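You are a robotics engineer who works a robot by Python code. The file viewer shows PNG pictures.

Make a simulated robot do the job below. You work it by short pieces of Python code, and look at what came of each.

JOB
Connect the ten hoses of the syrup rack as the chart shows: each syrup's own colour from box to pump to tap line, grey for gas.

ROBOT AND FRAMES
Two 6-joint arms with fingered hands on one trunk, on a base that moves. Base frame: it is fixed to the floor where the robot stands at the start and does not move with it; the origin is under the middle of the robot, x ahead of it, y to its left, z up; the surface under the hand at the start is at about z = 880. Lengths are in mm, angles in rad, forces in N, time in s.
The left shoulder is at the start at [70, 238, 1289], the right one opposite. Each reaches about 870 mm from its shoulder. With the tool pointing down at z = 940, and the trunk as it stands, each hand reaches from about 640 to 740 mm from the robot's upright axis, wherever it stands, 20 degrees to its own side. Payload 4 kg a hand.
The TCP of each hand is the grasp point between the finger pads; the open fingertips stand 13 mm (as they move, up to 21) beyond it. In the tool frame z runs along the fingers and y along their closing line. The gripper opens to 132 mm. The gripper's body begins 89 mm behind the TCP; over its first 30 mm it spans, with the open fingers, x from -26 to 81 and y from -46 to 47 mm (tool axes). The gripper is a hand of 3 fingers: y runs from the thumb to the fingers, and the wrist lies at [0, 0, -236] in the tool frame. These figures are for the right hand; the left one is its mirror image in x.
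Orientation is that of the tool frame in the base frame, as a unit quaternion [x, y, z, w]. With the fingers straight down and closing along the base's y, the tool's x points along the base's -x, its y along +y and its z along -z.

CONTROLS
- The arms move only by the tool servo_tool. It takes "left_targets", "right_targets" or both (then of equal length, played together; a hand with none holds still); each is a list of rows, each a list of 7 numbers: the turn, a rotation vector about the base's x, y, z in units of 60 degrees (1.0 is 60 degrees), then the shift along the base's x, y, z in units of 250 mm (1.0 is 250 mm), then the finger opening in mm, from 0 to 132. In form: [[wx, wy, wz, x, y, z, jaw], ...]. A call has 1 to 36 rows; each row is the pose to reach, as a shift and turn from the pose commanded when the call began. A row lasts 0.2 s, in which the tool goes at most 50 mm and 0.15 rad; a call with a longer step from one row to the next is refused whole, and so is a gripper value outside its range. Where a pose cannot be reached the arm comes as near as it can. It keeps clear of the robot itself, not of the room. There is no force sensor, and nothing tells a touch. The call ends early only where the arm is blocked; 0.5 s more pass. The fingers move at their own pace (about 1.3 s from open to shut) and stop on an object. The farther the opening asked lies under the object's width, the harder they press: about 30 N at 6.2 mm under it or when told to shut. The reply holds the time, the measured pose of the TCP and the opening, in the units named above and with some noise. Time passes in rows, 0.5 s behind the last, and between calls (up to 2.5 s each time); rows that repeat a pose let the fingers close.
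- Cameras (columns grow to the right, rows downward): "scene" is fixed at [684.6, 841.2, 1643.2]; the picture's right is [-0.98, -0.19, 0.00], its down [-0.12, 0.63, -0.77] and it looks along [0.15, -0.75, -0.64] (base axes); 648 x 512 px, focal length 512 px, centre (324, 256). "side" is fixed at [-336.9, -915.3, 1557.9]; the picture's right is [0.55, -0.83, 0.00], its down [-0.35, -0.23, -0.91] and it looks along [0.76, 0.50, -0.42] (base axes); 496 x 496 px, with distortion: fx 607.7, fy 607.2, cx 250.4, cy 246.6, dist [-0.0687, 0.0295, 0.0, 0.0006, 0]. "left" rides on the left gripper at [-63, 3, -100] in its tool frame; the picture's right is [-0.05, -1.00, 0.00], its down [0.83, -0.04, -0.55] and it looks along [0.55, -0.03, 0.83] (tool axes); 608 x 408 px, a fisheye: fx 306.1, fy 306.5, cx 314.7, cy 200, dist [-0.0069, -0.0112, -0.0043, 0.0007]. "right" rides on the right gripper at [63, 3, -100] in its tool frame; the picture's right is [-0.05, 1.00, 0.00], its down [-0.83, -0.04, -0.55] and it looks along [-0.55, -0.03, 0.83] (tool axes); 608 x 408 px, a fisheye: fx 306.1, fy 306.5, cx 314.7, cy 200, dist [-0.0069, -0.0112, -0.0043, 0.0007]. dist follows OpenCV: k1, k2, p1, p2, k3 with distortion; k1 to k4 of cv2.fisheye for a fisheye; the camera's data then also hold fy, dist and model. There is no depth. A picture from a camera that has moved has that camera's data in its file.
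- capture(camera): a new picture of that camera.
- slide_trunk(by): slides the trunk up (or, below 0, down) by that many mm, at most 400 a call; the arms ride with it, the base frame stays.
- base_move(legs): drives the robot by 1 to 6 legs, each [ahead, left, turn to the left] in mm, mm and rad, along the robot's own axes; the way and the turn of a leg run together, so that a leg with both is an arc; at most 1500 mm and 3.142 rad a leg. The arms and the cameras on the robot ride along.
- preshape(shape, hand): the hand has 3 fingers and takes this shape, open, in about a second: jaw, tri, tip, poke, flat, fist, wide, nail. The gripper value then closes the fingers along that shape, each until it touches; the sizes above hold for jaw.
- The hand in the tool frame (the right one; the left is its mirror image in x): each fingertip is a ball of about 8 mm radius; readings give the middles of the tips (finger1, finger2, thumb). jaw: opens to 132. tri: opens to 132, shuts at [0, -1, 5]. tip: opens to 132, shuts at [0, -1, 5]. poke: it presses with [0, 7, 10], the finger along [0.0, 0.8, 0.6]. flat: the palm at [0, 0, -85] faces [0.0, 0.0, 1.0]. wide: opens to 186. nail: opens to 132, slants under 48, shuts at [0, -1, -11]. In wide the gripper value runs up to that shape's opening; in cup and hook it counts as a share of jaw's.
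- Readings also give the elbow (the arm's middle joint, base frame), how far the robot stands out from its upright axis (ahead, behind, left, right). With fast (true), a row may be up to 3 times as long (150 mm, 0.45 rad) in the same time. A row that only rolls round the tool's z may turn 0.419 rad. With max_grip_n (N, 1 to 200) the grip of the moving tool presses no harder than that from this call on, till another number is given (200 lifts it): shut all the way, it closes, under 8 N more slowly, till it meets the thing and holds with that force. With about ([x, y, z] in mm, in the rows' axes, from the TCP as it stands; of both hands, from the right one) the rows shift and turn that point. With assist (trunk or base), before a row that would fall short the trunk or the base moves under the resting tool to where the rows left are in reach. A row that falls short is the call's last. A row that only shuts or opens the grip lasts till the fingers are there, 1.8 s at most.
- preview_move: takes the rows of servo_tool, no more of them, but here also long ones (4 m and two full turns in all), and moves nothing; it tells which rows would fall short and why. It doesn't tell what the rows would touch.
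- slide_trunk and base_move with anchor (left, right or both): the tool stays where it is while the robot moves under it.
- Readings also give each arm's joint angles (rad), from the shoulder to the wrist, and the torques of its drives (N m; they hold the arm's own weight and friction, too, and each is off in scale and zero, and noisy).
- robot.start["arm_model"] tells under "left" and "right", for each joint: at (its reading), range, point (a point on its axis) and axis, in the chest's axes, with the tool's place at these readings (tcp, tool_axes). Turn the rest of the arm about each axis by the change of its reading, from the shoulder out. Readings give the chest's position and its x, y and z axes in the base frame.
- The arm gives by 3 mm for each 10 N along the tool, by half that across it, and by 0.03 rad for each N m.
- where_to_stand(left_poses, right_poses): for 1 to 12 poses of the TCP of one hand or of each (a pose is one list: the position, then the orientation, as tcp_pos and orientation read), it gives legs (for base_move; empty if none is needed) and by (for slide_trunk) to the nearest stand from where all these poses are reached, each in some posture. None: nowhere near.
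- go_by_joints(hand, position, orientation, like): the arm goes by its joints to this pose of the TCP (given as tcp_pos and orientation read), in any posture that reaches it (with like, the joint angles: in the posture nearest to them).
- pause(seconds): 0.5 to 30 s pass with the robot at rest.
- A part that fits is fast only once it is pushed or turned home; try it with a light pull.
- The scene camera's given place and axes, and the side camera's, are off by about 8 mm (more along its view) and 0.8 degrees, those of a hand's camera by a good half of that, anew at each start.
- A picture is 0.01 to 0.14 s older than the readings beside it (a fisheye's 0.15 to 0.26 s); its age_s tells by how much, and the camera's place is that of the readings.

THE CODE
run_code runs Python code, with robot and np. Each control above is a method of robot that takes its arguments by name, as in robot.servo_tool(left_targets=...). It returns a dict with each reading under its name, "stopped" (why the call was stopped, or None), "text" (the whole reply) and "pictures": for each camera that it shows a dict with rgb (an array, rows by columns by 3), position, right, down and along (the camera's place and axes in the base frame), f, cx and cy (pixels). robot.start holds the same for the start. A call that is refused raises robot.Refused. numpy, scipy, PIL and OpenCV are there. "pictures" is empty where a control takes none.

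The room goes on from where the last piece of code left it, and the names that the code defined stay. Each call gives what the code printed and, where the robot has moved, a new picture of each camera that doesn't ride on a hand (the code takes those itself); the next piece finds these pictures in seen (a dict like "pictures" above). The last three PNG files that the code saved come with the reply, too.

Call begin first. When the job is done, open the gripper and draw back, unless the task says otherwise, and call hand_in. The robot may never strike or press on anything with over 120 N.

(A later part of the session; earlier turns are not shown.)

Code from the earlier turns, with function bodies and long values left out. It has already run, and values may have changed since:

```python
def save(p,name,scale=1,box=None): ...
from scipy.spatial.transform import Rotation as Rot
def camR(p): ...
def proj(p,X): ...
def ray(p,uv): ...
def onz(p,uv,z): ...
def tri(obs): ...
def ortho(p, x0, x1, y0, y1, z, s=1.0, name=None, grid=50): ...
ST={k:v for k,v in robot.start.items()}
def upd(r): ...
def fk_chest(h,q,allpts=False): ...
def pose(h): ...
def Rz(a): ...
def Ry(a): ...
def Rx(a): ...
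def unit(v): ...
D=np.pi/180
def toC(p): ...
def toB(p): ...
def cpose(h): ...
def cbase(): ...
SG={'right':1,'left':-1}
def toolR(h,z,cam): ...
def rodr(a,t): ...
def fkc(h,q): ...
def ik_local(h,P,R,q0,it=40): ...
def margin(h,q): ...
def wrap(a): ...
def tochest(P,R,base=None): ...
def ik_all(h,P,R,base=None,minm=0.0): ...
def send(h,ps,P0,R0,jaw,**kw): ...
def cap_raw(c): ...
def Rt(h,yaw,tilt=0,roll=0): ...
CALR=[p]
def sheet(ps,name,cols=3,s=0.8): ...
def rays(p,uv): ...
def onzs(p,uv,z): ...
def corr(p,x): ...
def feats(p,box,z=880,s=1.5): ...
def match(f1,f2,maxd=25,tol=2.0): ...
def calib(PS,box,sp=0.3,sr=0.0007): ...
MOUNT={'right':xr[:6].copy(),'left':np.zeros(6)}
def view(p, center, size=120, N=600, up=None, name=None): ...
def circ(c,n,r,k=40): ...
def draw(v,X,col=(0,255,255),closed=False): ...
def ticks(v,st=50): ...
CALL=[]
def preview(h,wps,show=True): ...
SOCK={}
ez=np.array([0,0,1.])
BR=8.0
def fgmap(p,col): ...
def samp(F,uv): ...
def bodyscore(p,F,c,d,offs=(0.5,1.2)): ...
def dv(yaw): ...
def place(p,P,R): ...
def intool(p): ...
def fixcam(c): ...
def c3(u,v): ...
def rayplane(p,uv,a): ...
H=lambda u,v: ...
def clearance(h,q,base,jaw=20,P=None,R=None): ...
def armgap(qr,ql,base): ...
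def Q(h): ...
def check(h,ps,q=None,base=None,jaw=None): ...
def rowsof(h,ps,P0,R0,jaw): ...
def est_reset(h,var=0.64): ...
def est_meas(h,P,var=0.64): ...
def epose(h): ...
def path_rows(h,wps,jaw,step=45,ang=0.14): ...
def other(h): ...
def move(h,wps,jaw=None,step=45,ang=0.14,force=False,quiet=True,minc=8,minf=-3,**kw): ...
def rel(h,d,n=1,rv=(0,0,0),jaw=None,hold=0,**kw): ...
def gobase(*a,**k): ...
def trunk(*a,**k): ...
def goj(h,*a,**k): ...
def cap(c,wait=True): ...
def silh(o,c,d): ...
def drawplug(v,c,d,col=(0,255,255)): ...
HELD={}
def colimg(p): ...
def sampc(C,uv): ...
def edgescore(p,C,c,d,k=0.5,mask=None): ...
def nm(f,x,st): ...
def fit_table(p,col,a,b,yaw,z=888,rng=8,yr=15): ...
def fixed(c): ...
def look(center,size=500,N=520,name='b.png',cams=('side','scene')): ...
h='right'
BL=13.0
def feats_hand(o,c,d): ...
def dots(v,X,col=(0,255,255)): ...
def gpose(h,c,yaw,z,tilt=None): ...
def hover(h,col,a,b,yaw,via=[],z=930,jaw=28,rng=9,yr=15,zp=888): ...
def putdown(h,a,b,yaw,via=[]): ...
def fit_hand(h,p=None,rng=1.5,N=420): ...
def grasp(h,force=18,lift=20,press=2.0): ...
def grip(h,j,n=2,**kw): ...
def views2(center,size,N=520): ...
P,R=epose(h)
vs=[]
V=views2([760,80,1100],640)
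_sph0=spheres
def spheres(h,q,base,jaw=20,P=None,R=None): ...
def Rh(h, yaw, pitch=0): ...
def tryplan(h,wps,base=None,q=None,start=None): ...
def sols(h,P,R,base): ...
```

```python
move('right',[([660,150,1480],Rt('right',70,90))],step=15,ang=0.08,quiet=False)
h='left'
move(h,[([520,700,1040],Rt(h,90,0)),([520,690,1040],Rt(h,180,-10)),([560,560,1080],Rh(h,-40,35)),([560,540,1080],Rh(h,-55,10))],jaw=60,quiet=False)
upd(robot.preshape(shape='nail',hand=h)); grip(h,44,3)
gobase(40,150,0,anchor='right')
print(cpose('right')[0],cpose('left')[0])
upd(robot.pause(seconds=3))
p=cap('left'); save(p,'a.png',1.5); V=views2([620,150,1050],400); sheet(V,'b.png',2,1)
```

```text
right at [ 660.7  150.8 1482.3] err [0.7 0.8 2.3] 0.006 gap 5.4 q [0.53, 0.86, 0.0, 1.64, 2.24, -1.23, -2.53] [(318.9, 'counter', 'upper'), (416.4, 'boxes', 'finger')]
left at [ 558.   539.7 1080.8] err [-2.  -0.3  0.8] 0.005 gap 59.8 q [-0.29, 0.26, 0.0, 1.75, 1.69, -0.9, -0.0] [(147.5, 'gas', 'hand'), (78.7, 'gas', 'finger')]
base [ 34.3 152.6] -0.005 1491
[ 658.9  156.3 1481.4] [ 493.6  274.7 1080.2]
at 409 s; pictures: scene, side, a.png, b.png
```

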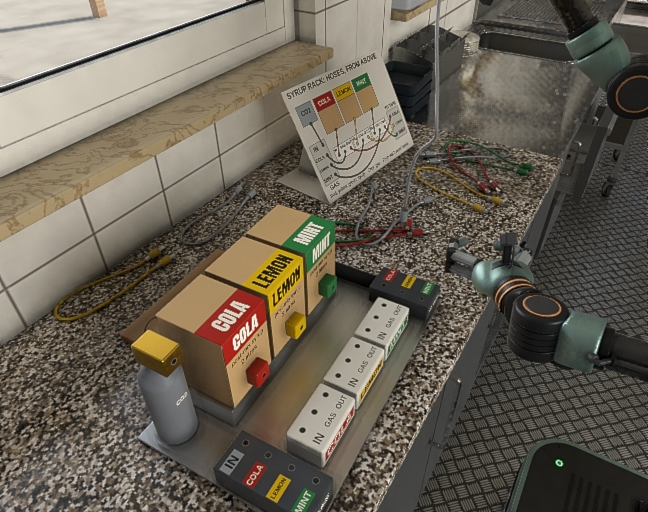

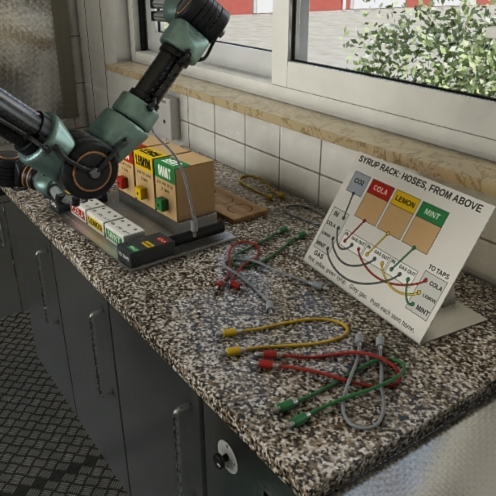

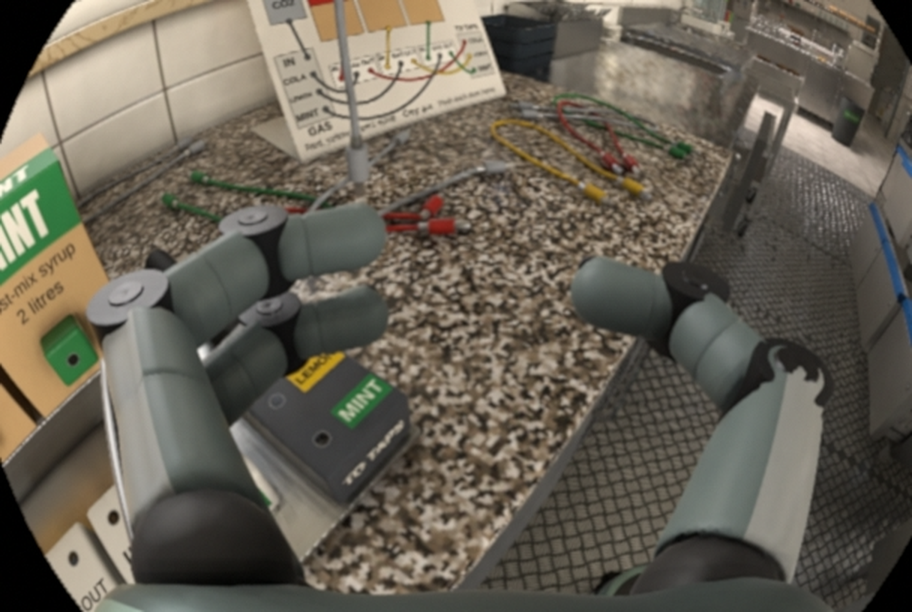

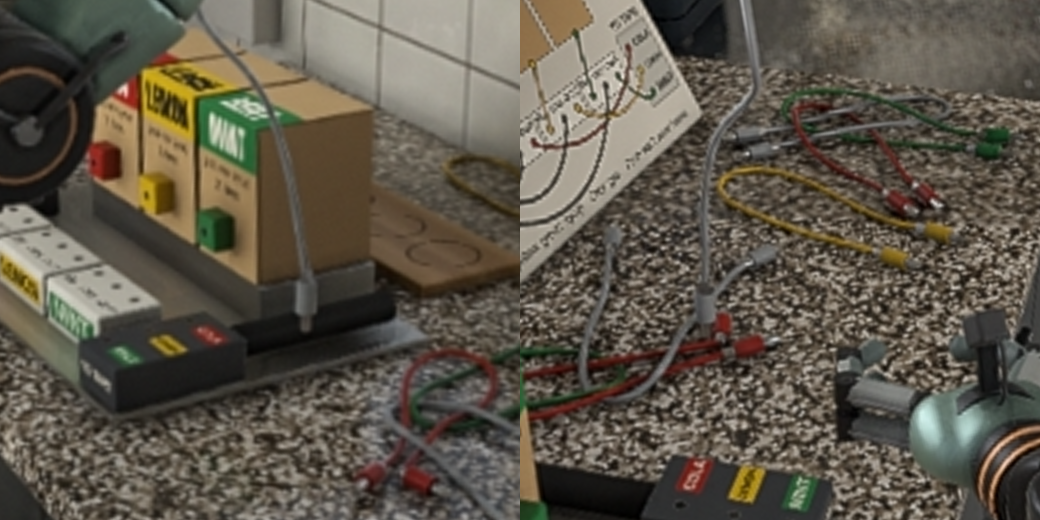

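```python
X,e=tri([(p,np.array([358,162])/1.5),(V[0],np.array([306.,298])),(V[1],np.array([187.,306]))]); print(X,e)
def aim(h,X,R,ct):  # TCP pose that puts point X at tool coordinates ct
    return np.asarray(X,float)-R@np.asarray(ct,float)
R=Rh(h,-55,10)
move(h,[(aim(h,X,R,[-10,0,60]),R)],step=30); upd(robot.pause(seconds=2))
p1=cap(h); p1b=cap(h)
move(h,[(aim(h,X,R,[50,0,50]),R)],step=30); p2=cap(h)
vs=[ticks(view(q,X,90,450,up=ez)) for q in(p1,p1b,p2)]; sheet(vs,'a.png',3,1)
```

```text
[ 672.1  162.3 1005.1] [array([-2.2,  2.2]), array([ 3.7, -2.2]), array([ 5.2, -0.5])]
at 416 s; pictures: scene, side, a.png
```

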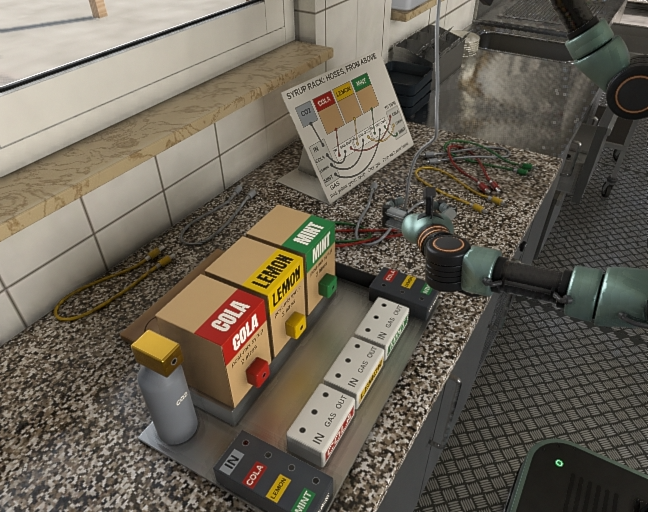

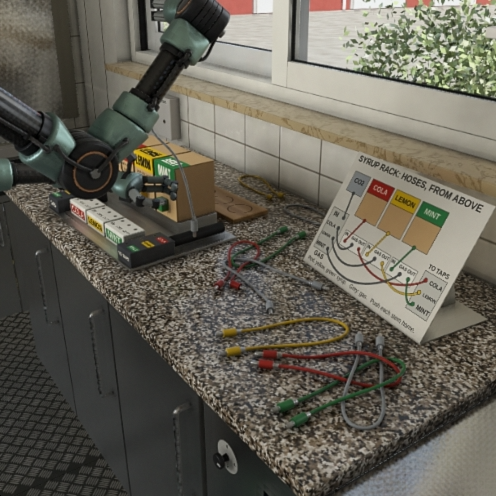

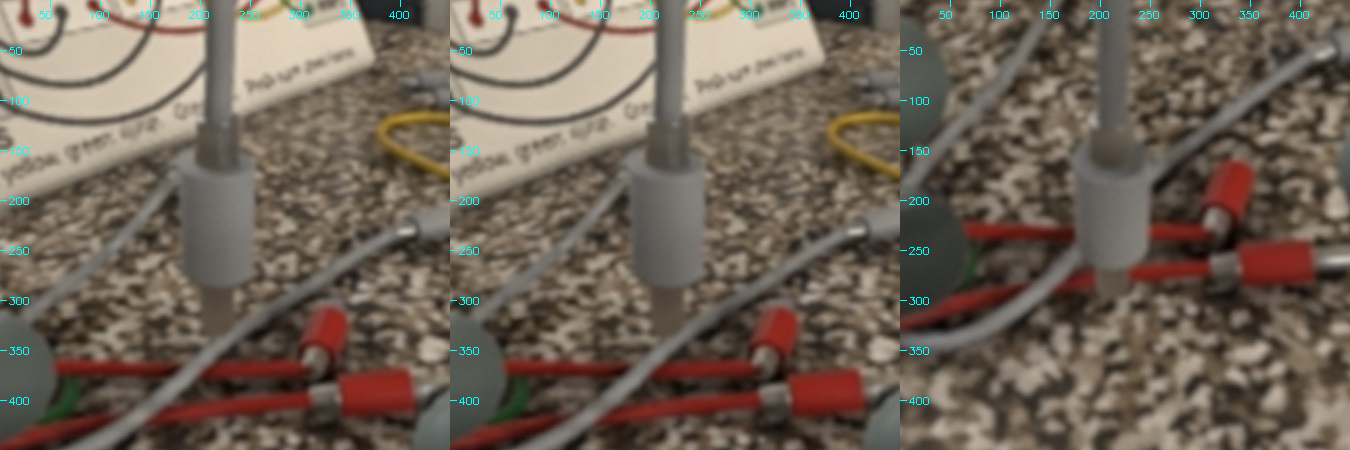

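```python
def feats_free(o,c,d):
    X,N,W=feats_hand(o,c,d); w=o-c; wp=w-d*(w@d); L=np.linalg.norm(wp); e1=wp/L; e2=np.cross(d,e1); a0=np.arccos(min(BR/L,0.99)); P=[];M=[]
    for sg in(1,-1):
        n=np.cos(a0)*e1+sg*np.sin(a0)*e2
        for s in np.linspace(-BL+1,-4,4): P.append(c+s*d+7.85*n); M.append(n)
        for s in(-BL-8,-BL-15,-BL-22): P.append(c+s*d+(4.2 if s>-BL-9 else 3)*sg*e2); M.append(sg*e2)
    return np.vstack([X,P]),np.vstack([N,M]),np.r_[W,np.ones(len(P))]
def fit_free(ps,c0,d0,rng=6,prior=0.0002):
    Cs=[colimg(p) for p in ps]; e1=unit(np.cross(d0,ps[-1]['right'])); e2=np.cross(d0,e1)
    def mk(x): return c0+x[0]*d0+x[1]*e1+x[2]*e2, unit(d0+np.tan(x[3]*D)*e1+np.tan(x[4]*D)*e2)
    def f(x,k=0.5):
        c,d=mk(x); s=0
        for p,C in zip(ps,Cs):
            X,Nn,W=feats_free(np.asarray(p['position'],float),c,d); e=np.linalg.norm(sampc(C,proj(p,X+k*Nn))-sampc(C,proj(p,X-k*Nn)),axis=1)
            s+=(W*e/(e+25)).sum()/W.sum()
        return -s/len(ps)+prior*(x[3]**2+x[4]**2)
    g=np.arange(-rng,rng+.1,1.5); G=[(i,j,k,0,0) for i in g for j in g for k in g]
    x,s=max([nm(f,x,[.7,.7,.7,2,2]) for x in sorted(G,key=lambda x:f(x,0.8))[:4]],key=lambda r:r[1]); c,d=mk(x); vs=[]
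    for p in ps:
        v=view(p,c,70,350,up=ez); dots(v,feats_free(np.asarray(p['position'],float),c,d)[0]); vs.append(v)
    print('free plug',c,np.round(d,3).tolist(),round(s,2)); return c,d,vs
X2,e=tri([(vs[1],np.array([218.,218])),(vs[2],np.array([212.,205]))]); print(X2,e)
c,d,v2=fit_free([p1b,p2],X2,-ez,rng=3)
CT=np.array([9.5,0,-11.3])*[SG['right'],1,1]
def ct(h): return np.array([-9.0*SG[h],0,-11.3+1.2])
move(h,[(aim(h,c,R,ct(h)+[0,0,45]),R),(aim(h,c,R,ct(h)),R)],step=15,jaw=34); p3=cap(h)
c,d,v3=fit_free([p1b,p2,p3],c,d,rng=1.5); sheet(v3,'a.png',3,1.2); P,R_=p3['tcp']; print('in tool',R_.T@(c-P),R_.T@d*100)
```

```text
[ 678.3  156.7 1002.7] [array([-3.1, -0.1]), array([3.2, 0.1])]
free plug [ 678.4  156.5 1002.9] [0.032, -0.0, -0.999] 0.34
free plug [ 678.7  158.2 1004. ] [-0.008, 0.025, -1.0] 0.33
in tool [  8.3   1.7 -11.9] [98.8  0.5 15.2]
at 418 s; pictures: scene, side, a.png
```

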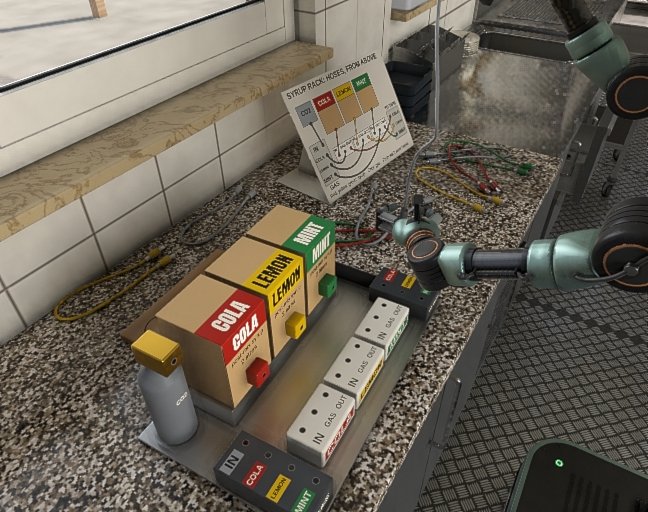

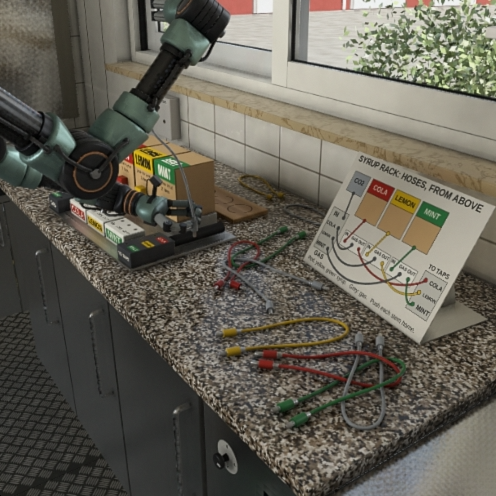

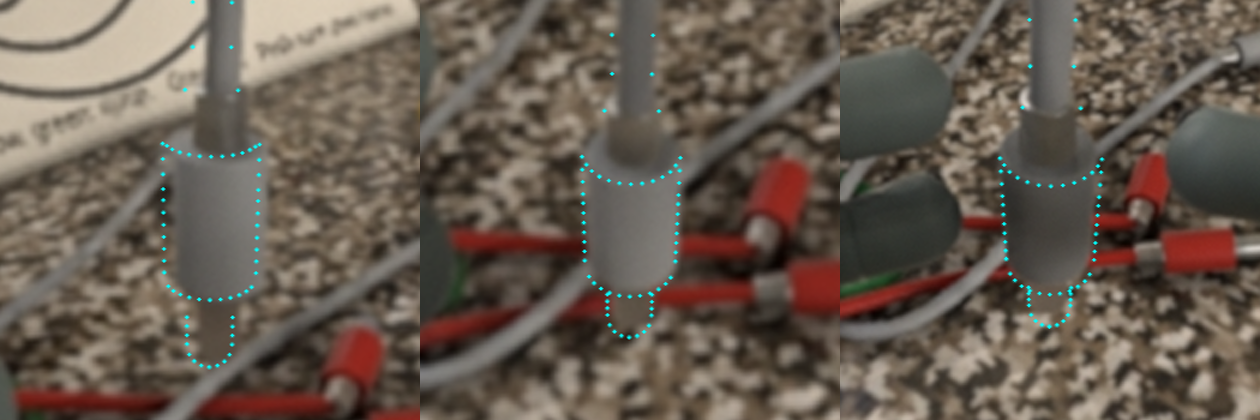

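```python
P,R_=p3['tcp']; cc=R_.T@(c-P); dd=R_.T@d
dt=cc-np.array([9.3,0,-11.4+9.3*dd[2]/dd[0]]); rel(h,R_@dt)
HELD[h]=(cc-dt,dd,'e')
grip(h,0,max_grip_n=5); v1=fit_hand(h,rng=2)
grip(h,0,max_grip_n=25); v2=fit_hand(h)
sheet([v1,v2],'a.png',2,1)
```

```text
left held c [ 8.9 -1.6 -9.7] yaw -1.6 pitch 10.6 shift [-0.4  1.2  1.9 -1.9] score 0.33 y [9.5, 12.8, -15.4]
left held c [ 8.2 -1.4 -8.7] yaw -1.5 pitch 18.0 shift [-0.4 -0.1 -0.1 -7.4] score 0.35 y [9.6, 12.1, -13.4]
at 426 s; pictures: scene, side, a.png
```

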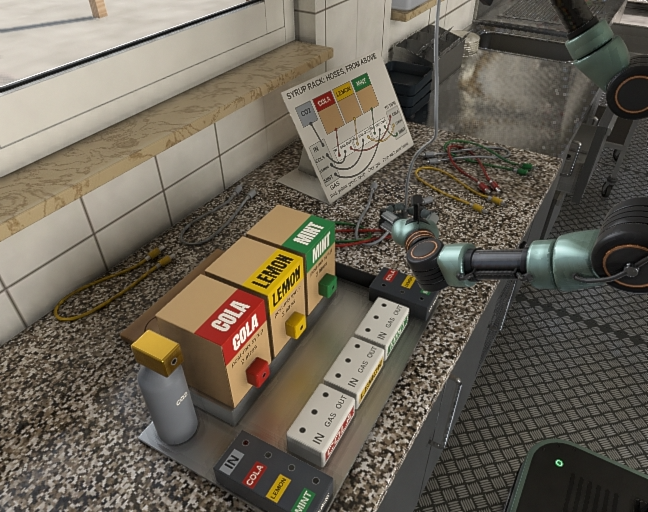

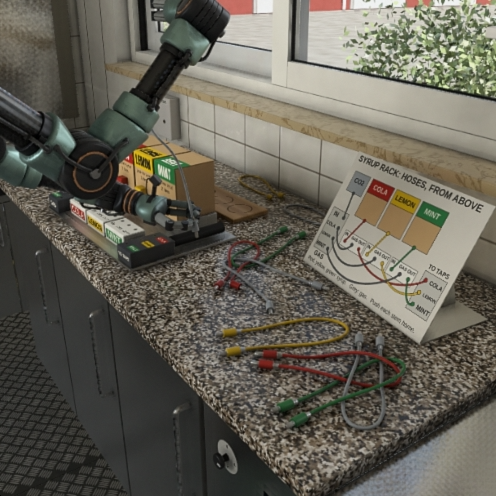

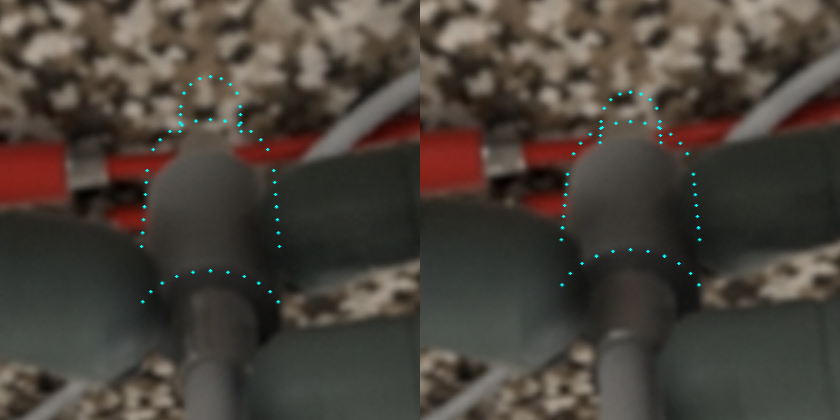

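```python
pq=cap(h); vs=[]
for pit in(20,28,36):
    d0=unit([np.cos(pit*D),-0.03,np.sin(pit*D)]); HELD[h]=(np.array([0,-1.3,-11.4])+8.5*d0,d0,'e'); vs.append(fit_hand(h,pq,rng=1))
vs.append(view(intool(pq),[9,0,-8],50,420,up=[1,0,0]))
sheet(vs,'a.png',4,0.8)
P,R_=epose(h); V=views2(P,150); sheet(V,'b.png',2,1)
```

```text
left held c [ 8.3 -1.4 -8.7] yaw -1.8 pitch 18.2 shift [ 0.3 -0.2  0.1  1.8] score 0.36 y [9.6, 12.1, -13.4]
left held c [ 7.3 -3.8 -7.5] yaw -9.3 pitch 27.6 shift [-0.1  1.2  7.6  0. ] score 0.28 y [9.6, 12.1, -13.4]
left held c [ 8.8 -4.2 -5.8] yaw -8.9 pitch 31.9 shift [2.1 1.3 7.2 3.7] score 0.27 y [9.6, 12.1, -13.4]
at 426 s; pictures: scene, side, a.png, b.png
```

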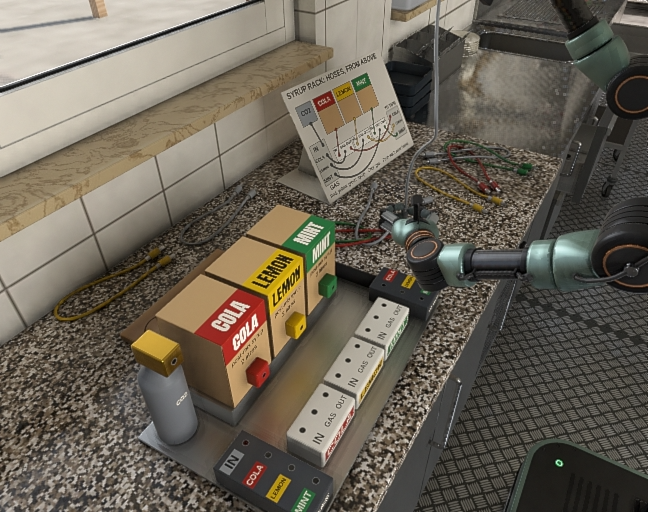

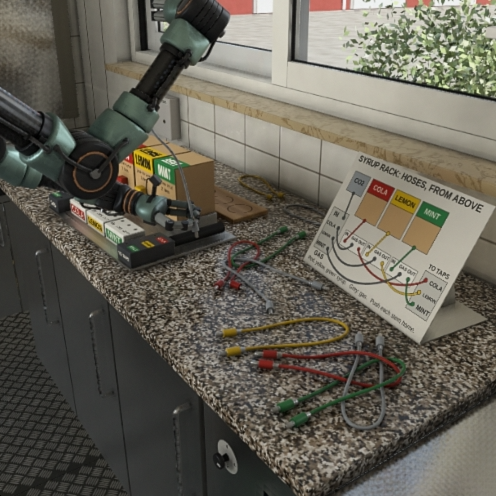

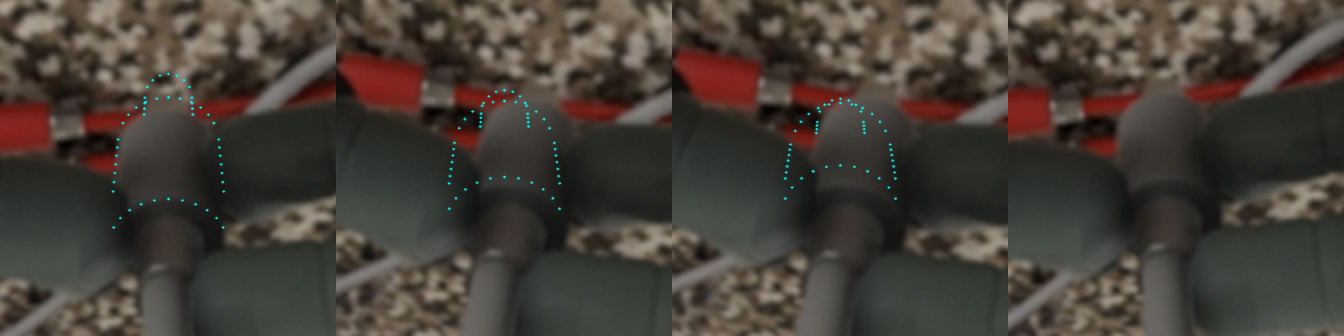

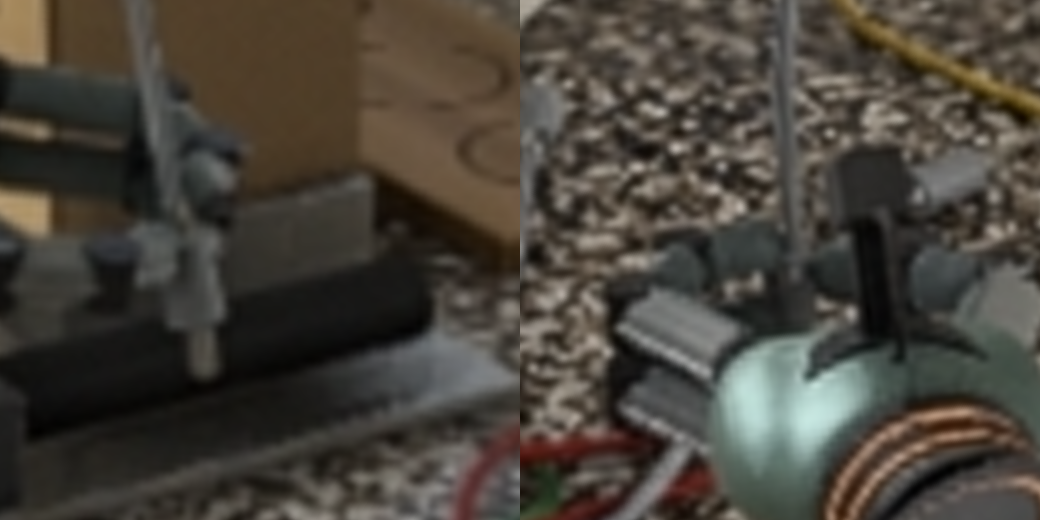

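```python
print(ST['left_fingertips'],ST['right_fingertips'])
grip(h,0,max_grip_n=4); grip(h,36,3); upd(robot.pause(seconds=4))
R=Rh(h,-55,4)
move(h,[(aim(h,c,R,[-10,0,40]),R)],step=20); upd(robot.pause(seconds=2)); p1=cap(h)
move(h,[(aim(h,c,R,[35,0,25]),R)],step=20); p2=cap(h)
c,d,v2=fit_free([p1,p2],c,-ez,rng=3)
move(h,[(aim(h,c,R,[2.5,0,20]),R),(aim(h,c,R,[2.5,0,-11]),R)],step=15,jaw=30); p3=cap(h)
c,d,v3=fit_free([p1,p2,p3],c,d,rng=1.5); sheet(v3,'a.png',3,1.2); P,R_=p3['tcp']; print('in tool',R_.T@(c-P),R_.T@d*100)
```

```text
[[-11.2, 9.6, -10.9], [12.2, 12.1, -11.5], [-0.3, -13.4, -11.8]] [[11.9, 9.4, -11.2], [-12.4, 10.7, -10.2], [-0.4, -13.9, -12.3]]
free plug [ 678.6  162.7 1003.4] [0.036, 0.019, -0.999] 0.35
Traceback (most recent call last):
  File "code50", line 8, in <module>
    move(h,[(aim(h,c,R,[2.5,0,20]),R),(aim(h,c,R,[2.5,0,-11]),R)],step=15,jaw=30); p3=cap(h)
    ~~~~^^^^^^^^^^^^^^^^^^^^^^^^^^^^^^^^^^^^^^^^^^^^^^^^^^^^^^^^^^^^^^^^^^^^^^^^^
  File "code28", line 24, in move
    if mm<0.0: raise Exception(f'path out of reach: margin {mm} at {j}/{len(ps)} q {np.round(q,2).tolist()}')
               ^^^^^^^^^^^^^^^^^^^^^^^^^^^^^^^^^^^^^^^^^^^^^^^^^^^^^^^^^^^^^^^^^^^^^^^^^^^^^^^^^^^^^^^^^^^^^^
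Exception: path out of reach: margin -9 at 4/6 q [0.59, -0.04, 0.0, 0.31, 1.92, -1.02, -0.76]
at 438 s; pictures: scene, side
```

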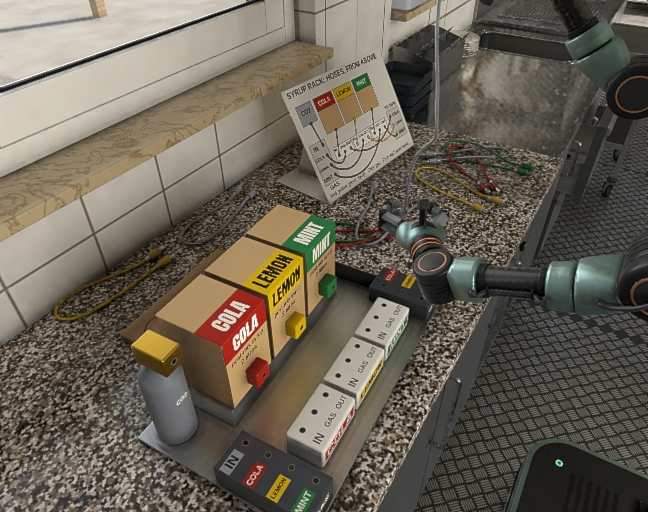

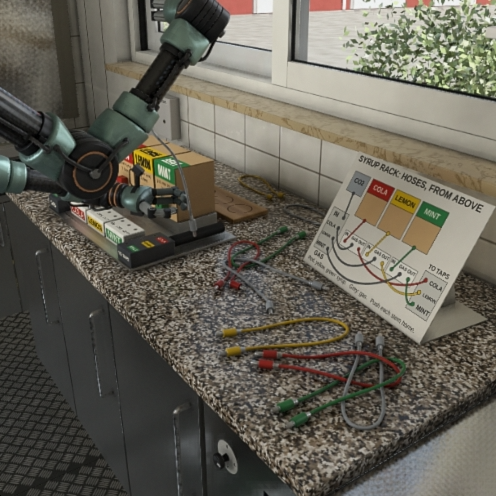

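```python
dP=np.array([-50,0,10.])
move('left',[(epose('left')[0]+dP,None)]); move('right',[(epose('right')[0]+dP,None)],step=6); c=c+dP
upd(robot.pause(seconds=4))
def airfind(h,c,R,rng=3):
    move(h,[(aim(h,c,R,[10*SG[h],0,40]),R)],step=20); p1=cap(h)
    move(h,[(aim(h,c,R,[-35*SG[h],0,25]),R)],step=20); p2=cap(h)
    c,d,v2=fit_free([p1,p2],c,-ez,rng=rng)
    move(h,[(aim(h,c,R,[-2.5*SG[h],0,20]),R),(aim(h,c,R,[-2.5*SG[h],0,-11]),R)],step=15,jaw=30); p3=cap(h)
    c,d,v3=fit_free([p1,p2,p3],c,d,rng=1.5); sheet(v3,'a.png',3,1.2); P,R_=p3['tcp']; print('in tool',R_.T@(c-P),R_.T@d*100)
    return c,d,R_.T@(c-P),R_.T@d
c,d,cc,dd=airfind(h,c,R,4.5)
```

```text
free plug [ 627.   161.9 1014.1] [0.027, 0.044, -0.999] 0.33
free plug [ 628.4  160.4 1015.2] [0.056, 0.001, -0.998] 0.36
in tool [ 1.3  0.7 -9.1] [99.4  4.2 10.1]
at 452 s; pictures: scene, side, a.png
```

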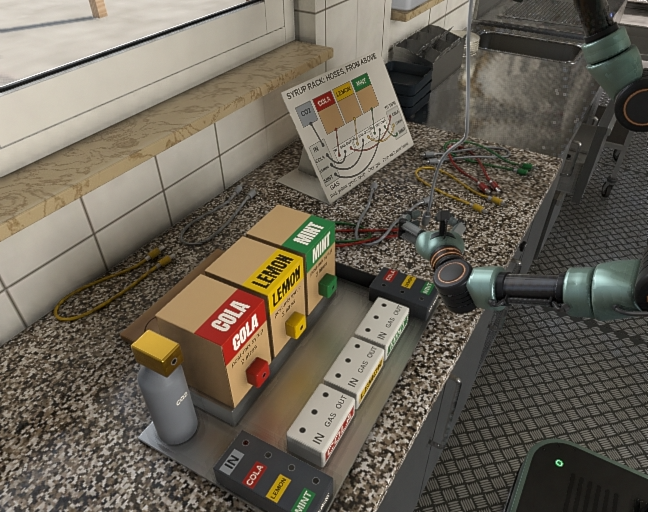

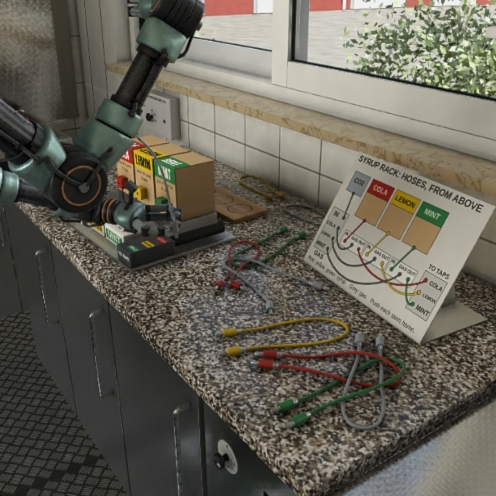

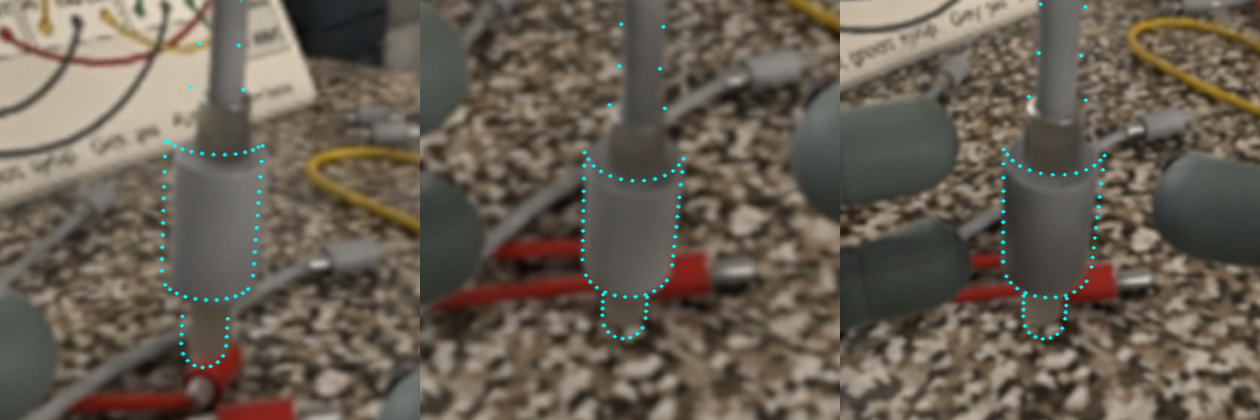

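```python
def airclose(h,cc,dd,col,force=22):
    P,R_=epose(h); dt=cc-np.array([-2.0*SG[h],0,-11.3]); pit=np.arcsin(dd[2]); rv=R_[:,1]*(-pit+1.5*D)*(-SG[h])
    Rn=Rot.from_rotvec(rv).as_matrix()@R_; cw=P+R_@cc; Pn=cw-Rn@(cc-dt)
    rel(h,Pn-P,rv=rv); HELD[h]=(cc-dt,Rn.T@R_@dd,col); print(HELD[h][1]*100)
    v0=view(intool(cap(h)),HELD[h][0]+5*HELD[h][1],50,420,up=HELD[h][1])
    grip(h,0,max_grip_n=5); v1=fit_hand(h,rng=2)
    grip(h,0,max_grip_n=force); v2=fit_hand(h)
    sheet([v0,v1,v2],'a.png',3,1)
airclose(h,cc,dd,'e')
```

```text
[99.9  4.2  2.6]
left held c [  2.6  -2.5 -11.2] yaw -1.4 pitch 3.0 shift [ 0.5  2.4  3.8 -1.5] score 0.35 y [10.4, 11.8, -16.0]
left held c [  2.4  -1.9 -11.2] yaw -1.8 pitch 2.6 shift [-0.2 -0.6  0.4  0.4] score 0.32 y [9.5, 11.2, -14.2]
at 456 s; pictures: scene, side, a.png
```

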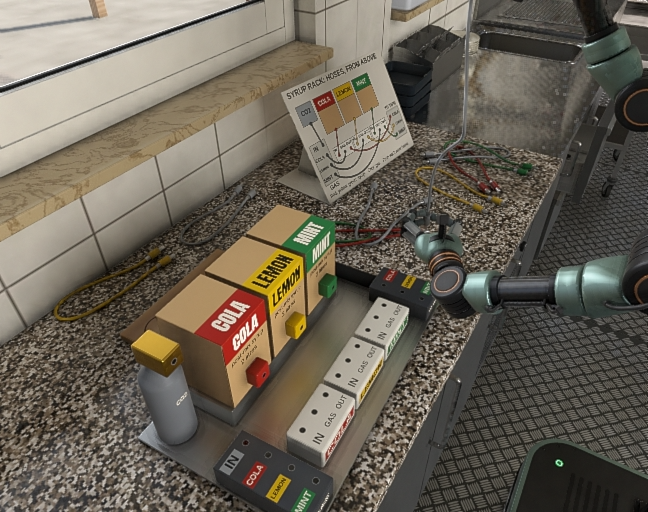

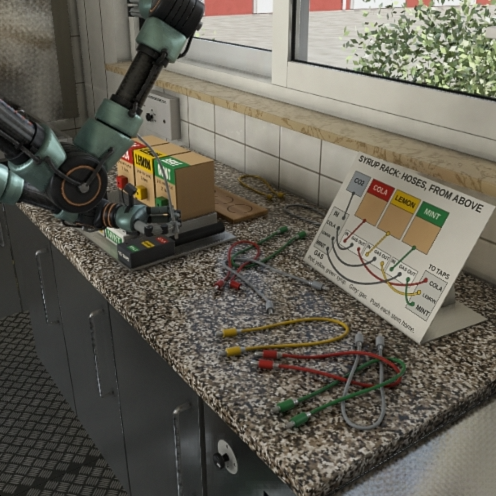

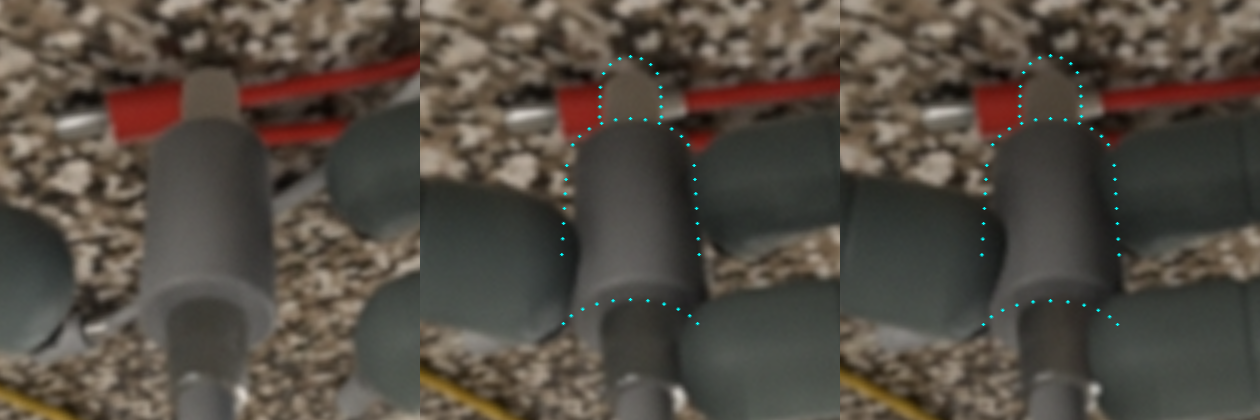

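```python
vs=[]
for q,cam_,g in [(CALL[3],'left',(630,139,133,'e')),(CALL[2],'left',(630,139,133,'e')),(CALL[1],'left',(630,139,133,'e')),(CALR[2],'right',(582,-250,130,'r'))]:
    q=corr(q,MOUNT[cam_]); zz=888 if cam_=='right' else 885.9
    cc_,yy,v=fit_table(q,g[3],g[0],g[1],g[2],z=zz,rng=3,yr=0); v=view(q,cc_+5*dv(yy),60,400); drawplug(v,cc_,dv(yy)); vs.append(v)
sheet(vs,'a.png',4,0.9)
pq=cap(h); t=intool(pq); v=view(t,[0,0,-11],90,700,up=[1,0,0])
for tp in ST['left_fingertips']: dots(v,circ(tp,np.array(tp)-t['position'],7.5,24),(0,255,0))
t2=intool(cap('right')); v2=view(t2,[0,0,-11],90,700,up=[-1,0,0])
for tp in ST['right_fingertips']: dots(v2,circ(tp,np.array(tp)-t2['position'],7.5,24),(0,255,0))
sheet([v,v2],'b.png',2,1)
```

```text
plug [629.7 139.5 885.9] yaw 130.6 score 0.45
plug [629.1 140.8 885.9] yaw 133.3 score 0.44
plug [627.2 139.5 885.9] yaw 133.3 score 0.42
plug [ 581.5 -248.1  888. ] yaw 133.3 score 0.69
at 457 s; pictures: scene, side, a.png, b.png
```

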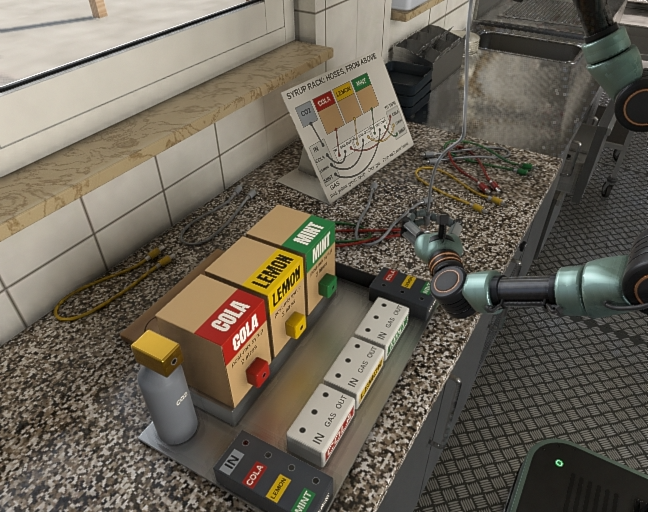

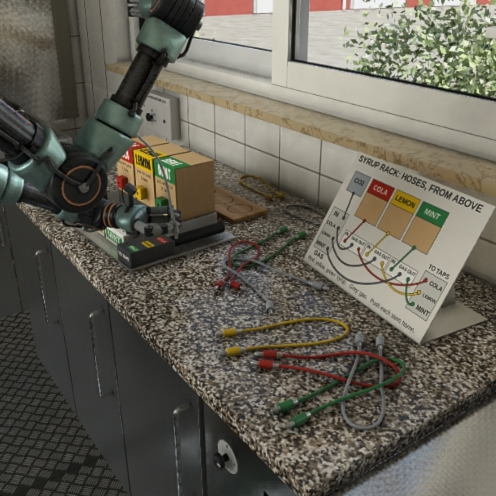

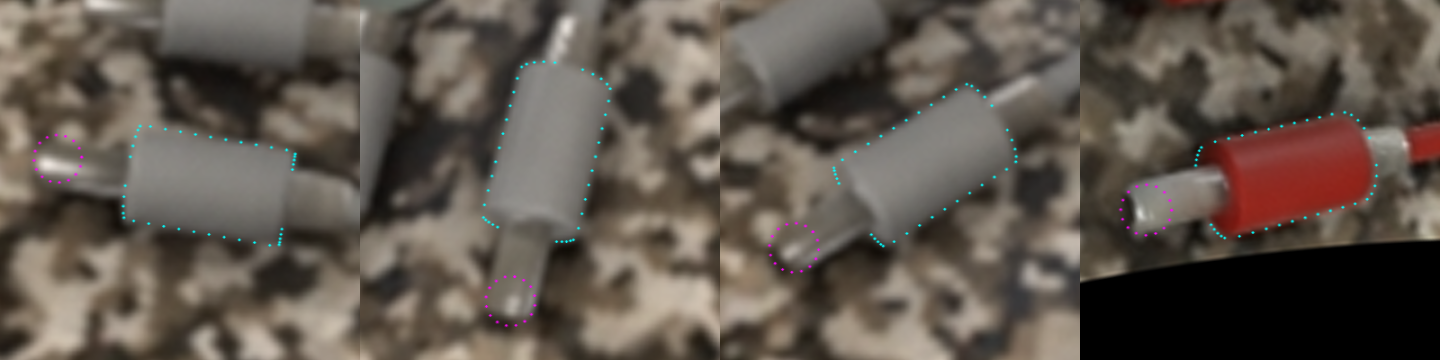

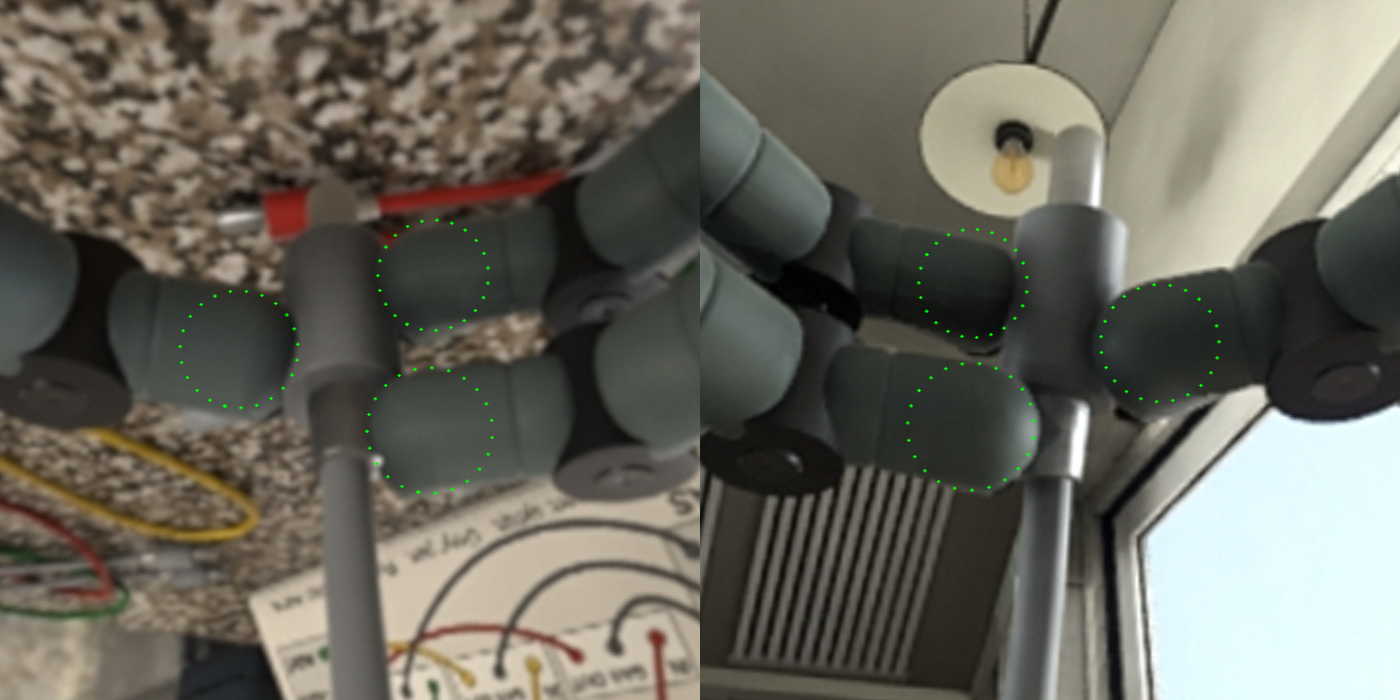

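```python
vL0=view(intool(cap('left')),[8,0,-11],60,420,up=[1,0,0])
h='right'
move(h,[([620,60,1380],Rt(h,45,70)),([630,-30,1150],Rt(h,10,30)),([620,-50,1000],Rt(h,-20,0)),([610,-50,930],Rt(h,-25,-15))],step=20,ang=0.08,quiet=False)
vL1=view(intool(cap('left')),[8,0,-11],60,420,up=[1,0,0]); vR=fit_hand(h)
sheet([vL0,vL1,vR],'a.png',3,1); V=views2([600,50,1030],520); sheet(V,'b.png',2,1)
```

```text
Traceback (most recent call last):
  File "code54", line 4, in <module>
    move(h,[([620,60,1380],Rt(h,45,70)),([630,-30,1150],Rt(h,10,30)),([620,-50,1000],Rt(h,-20,0)),([610,-50,930],Rt(h,-25,-15))],step=20,ang=0.08,quiet=False)
    ~~~~^^^^^^^^^^^^^^^^^^^^^^^^^^^^^^^^^^^^^^^^^^^^^^^^^^^^^^^^^^^^^^^^^^^^^^^^^^^^^^^^^^^^^^^^^^^^^^^^^^^^^^^^^^^^^^^^^^^^^^^^^^^^^^^^^^^^^^^^^^^^^^^^^^^^^^
  File "code28", line 24, in move
    if mm<0.0: raise Exception(f'path out of reach: margin {mm} at {j}/{len(ps)} q {np.round(q,2).tolist()}')
               ^^^^^^^^^^^^^^^^^^^^^^^^^^^^^^^^^^^^^^^^^^^^^^^^^^^^^^^^^^^^^^^^^^^^^^^^^^^^^^^^^^^^^^^^^^^^^^
Exception: path out of reach: margin -9 at 34/35 q [0.83, -0.03, 0.0, 0.44, 0.07, -1.45, -1.15]
at 458 s; pictures: scene, side
```

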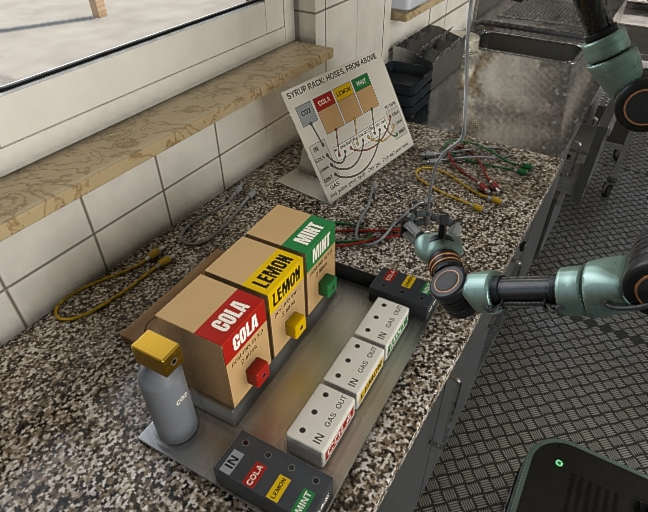

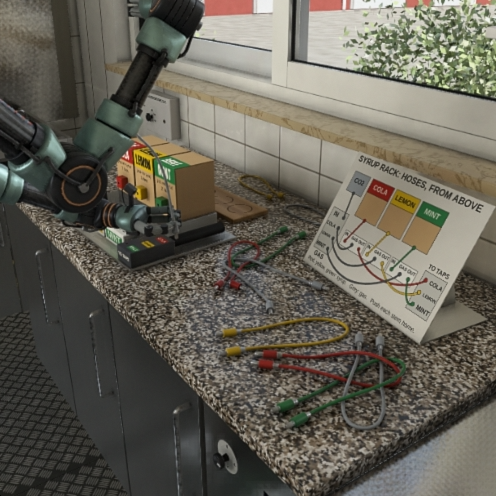

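```python
move(h,[([620,60,1380],Rt(h,45,70)),([630,-30,1150],Rt(h,10,30)),([600,-50,1000],Rt(h,-20,0))],step=20,ang=0.08,quiet=False)
gobase(130,170,0,anchor='both')
vL1=view(intool(cap('left')),[8,0,-11],60,420,up=[1,0,0]); vR=fit_hand(h)
sheet([vL0,vL1,vR],'a.png',3,1); V=views2([600,50,1030],520); sheet(V,'b.png',2,1)
```

```text
right at [ 600.6  -49.5 1001.4] err [0.6 0.5 1.4] 0.005 gap 5.5 q [0.48, -0.08, 0.0, 1.24, -0.08, -1.72, -1.2] [(200.0, 'counter', 'cam'), (122.8, 'counter', 'finger')]
base [129.8 171.4] 0.002 1491
right held c [ -5.1  -1.6 -11.6] yaw -5.6 pitch -16.3 shift [-0.1  0.6 -2.8 -3.6] score 0.36 y [9.4, 10.7, -13.9]
at 469 s; pictures: scene, side, a.png, b.png
```

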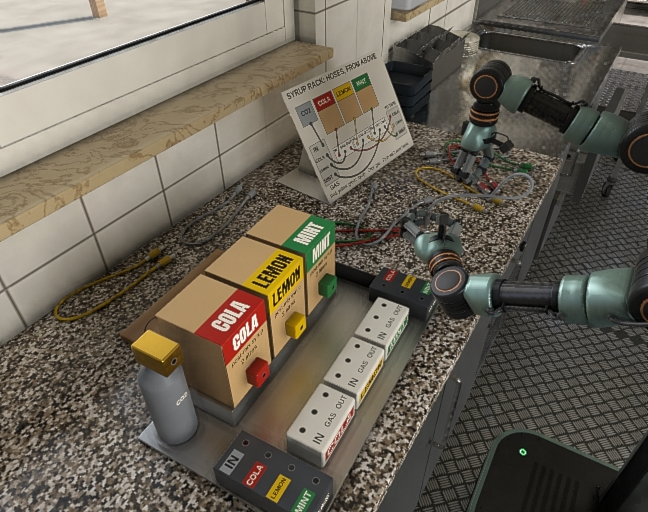

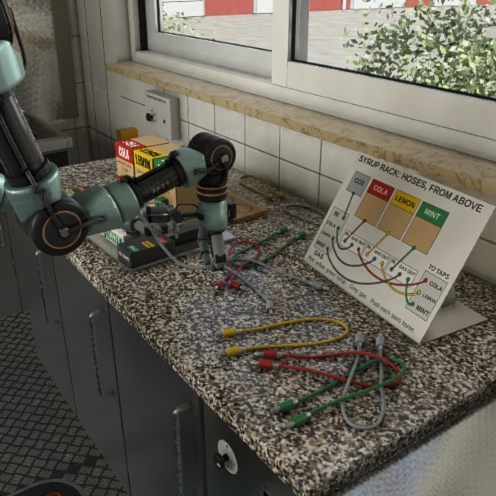

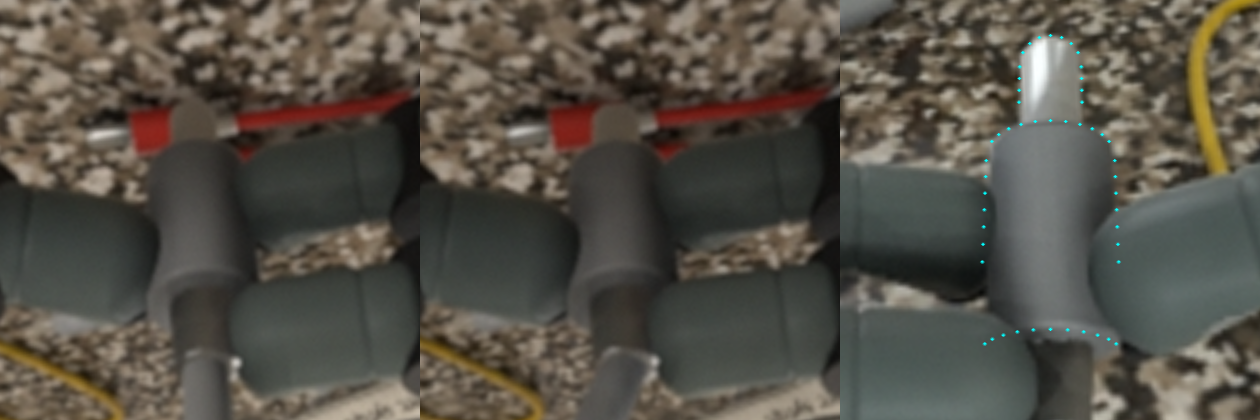

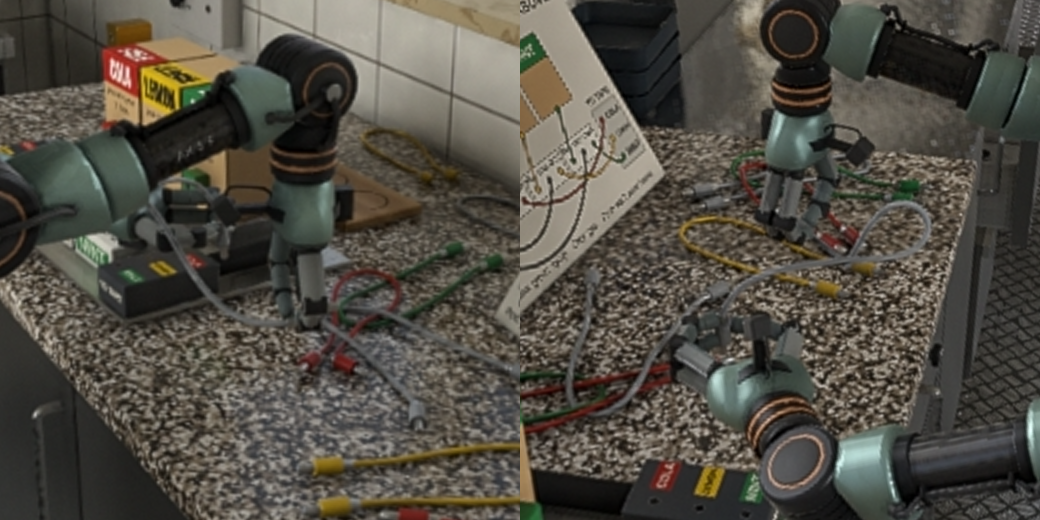

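```python
R=Rt(h,-15,-12); c_t=HELD[h][0]
G=np.array([590,-10,888.+14])-R@c_t; move(h,[(G,R)],step=20,ang=0.08)
rel(h,[0,0,-10],3); grip(h,0,max_grip_n=4); grip(h,30,3); rel(h,[0,0,50],3); HELD.pop(h)
OFF=0.5; TILT=1.0
move(h,[(gpose(h,np.array([590,-10,888.]),-15,935))])
p=cap(h); ortho(p,500,700,-120,100,888,3,'a.png',20)
```

```text
at 479 s; pictures: scene, side, a.png
```

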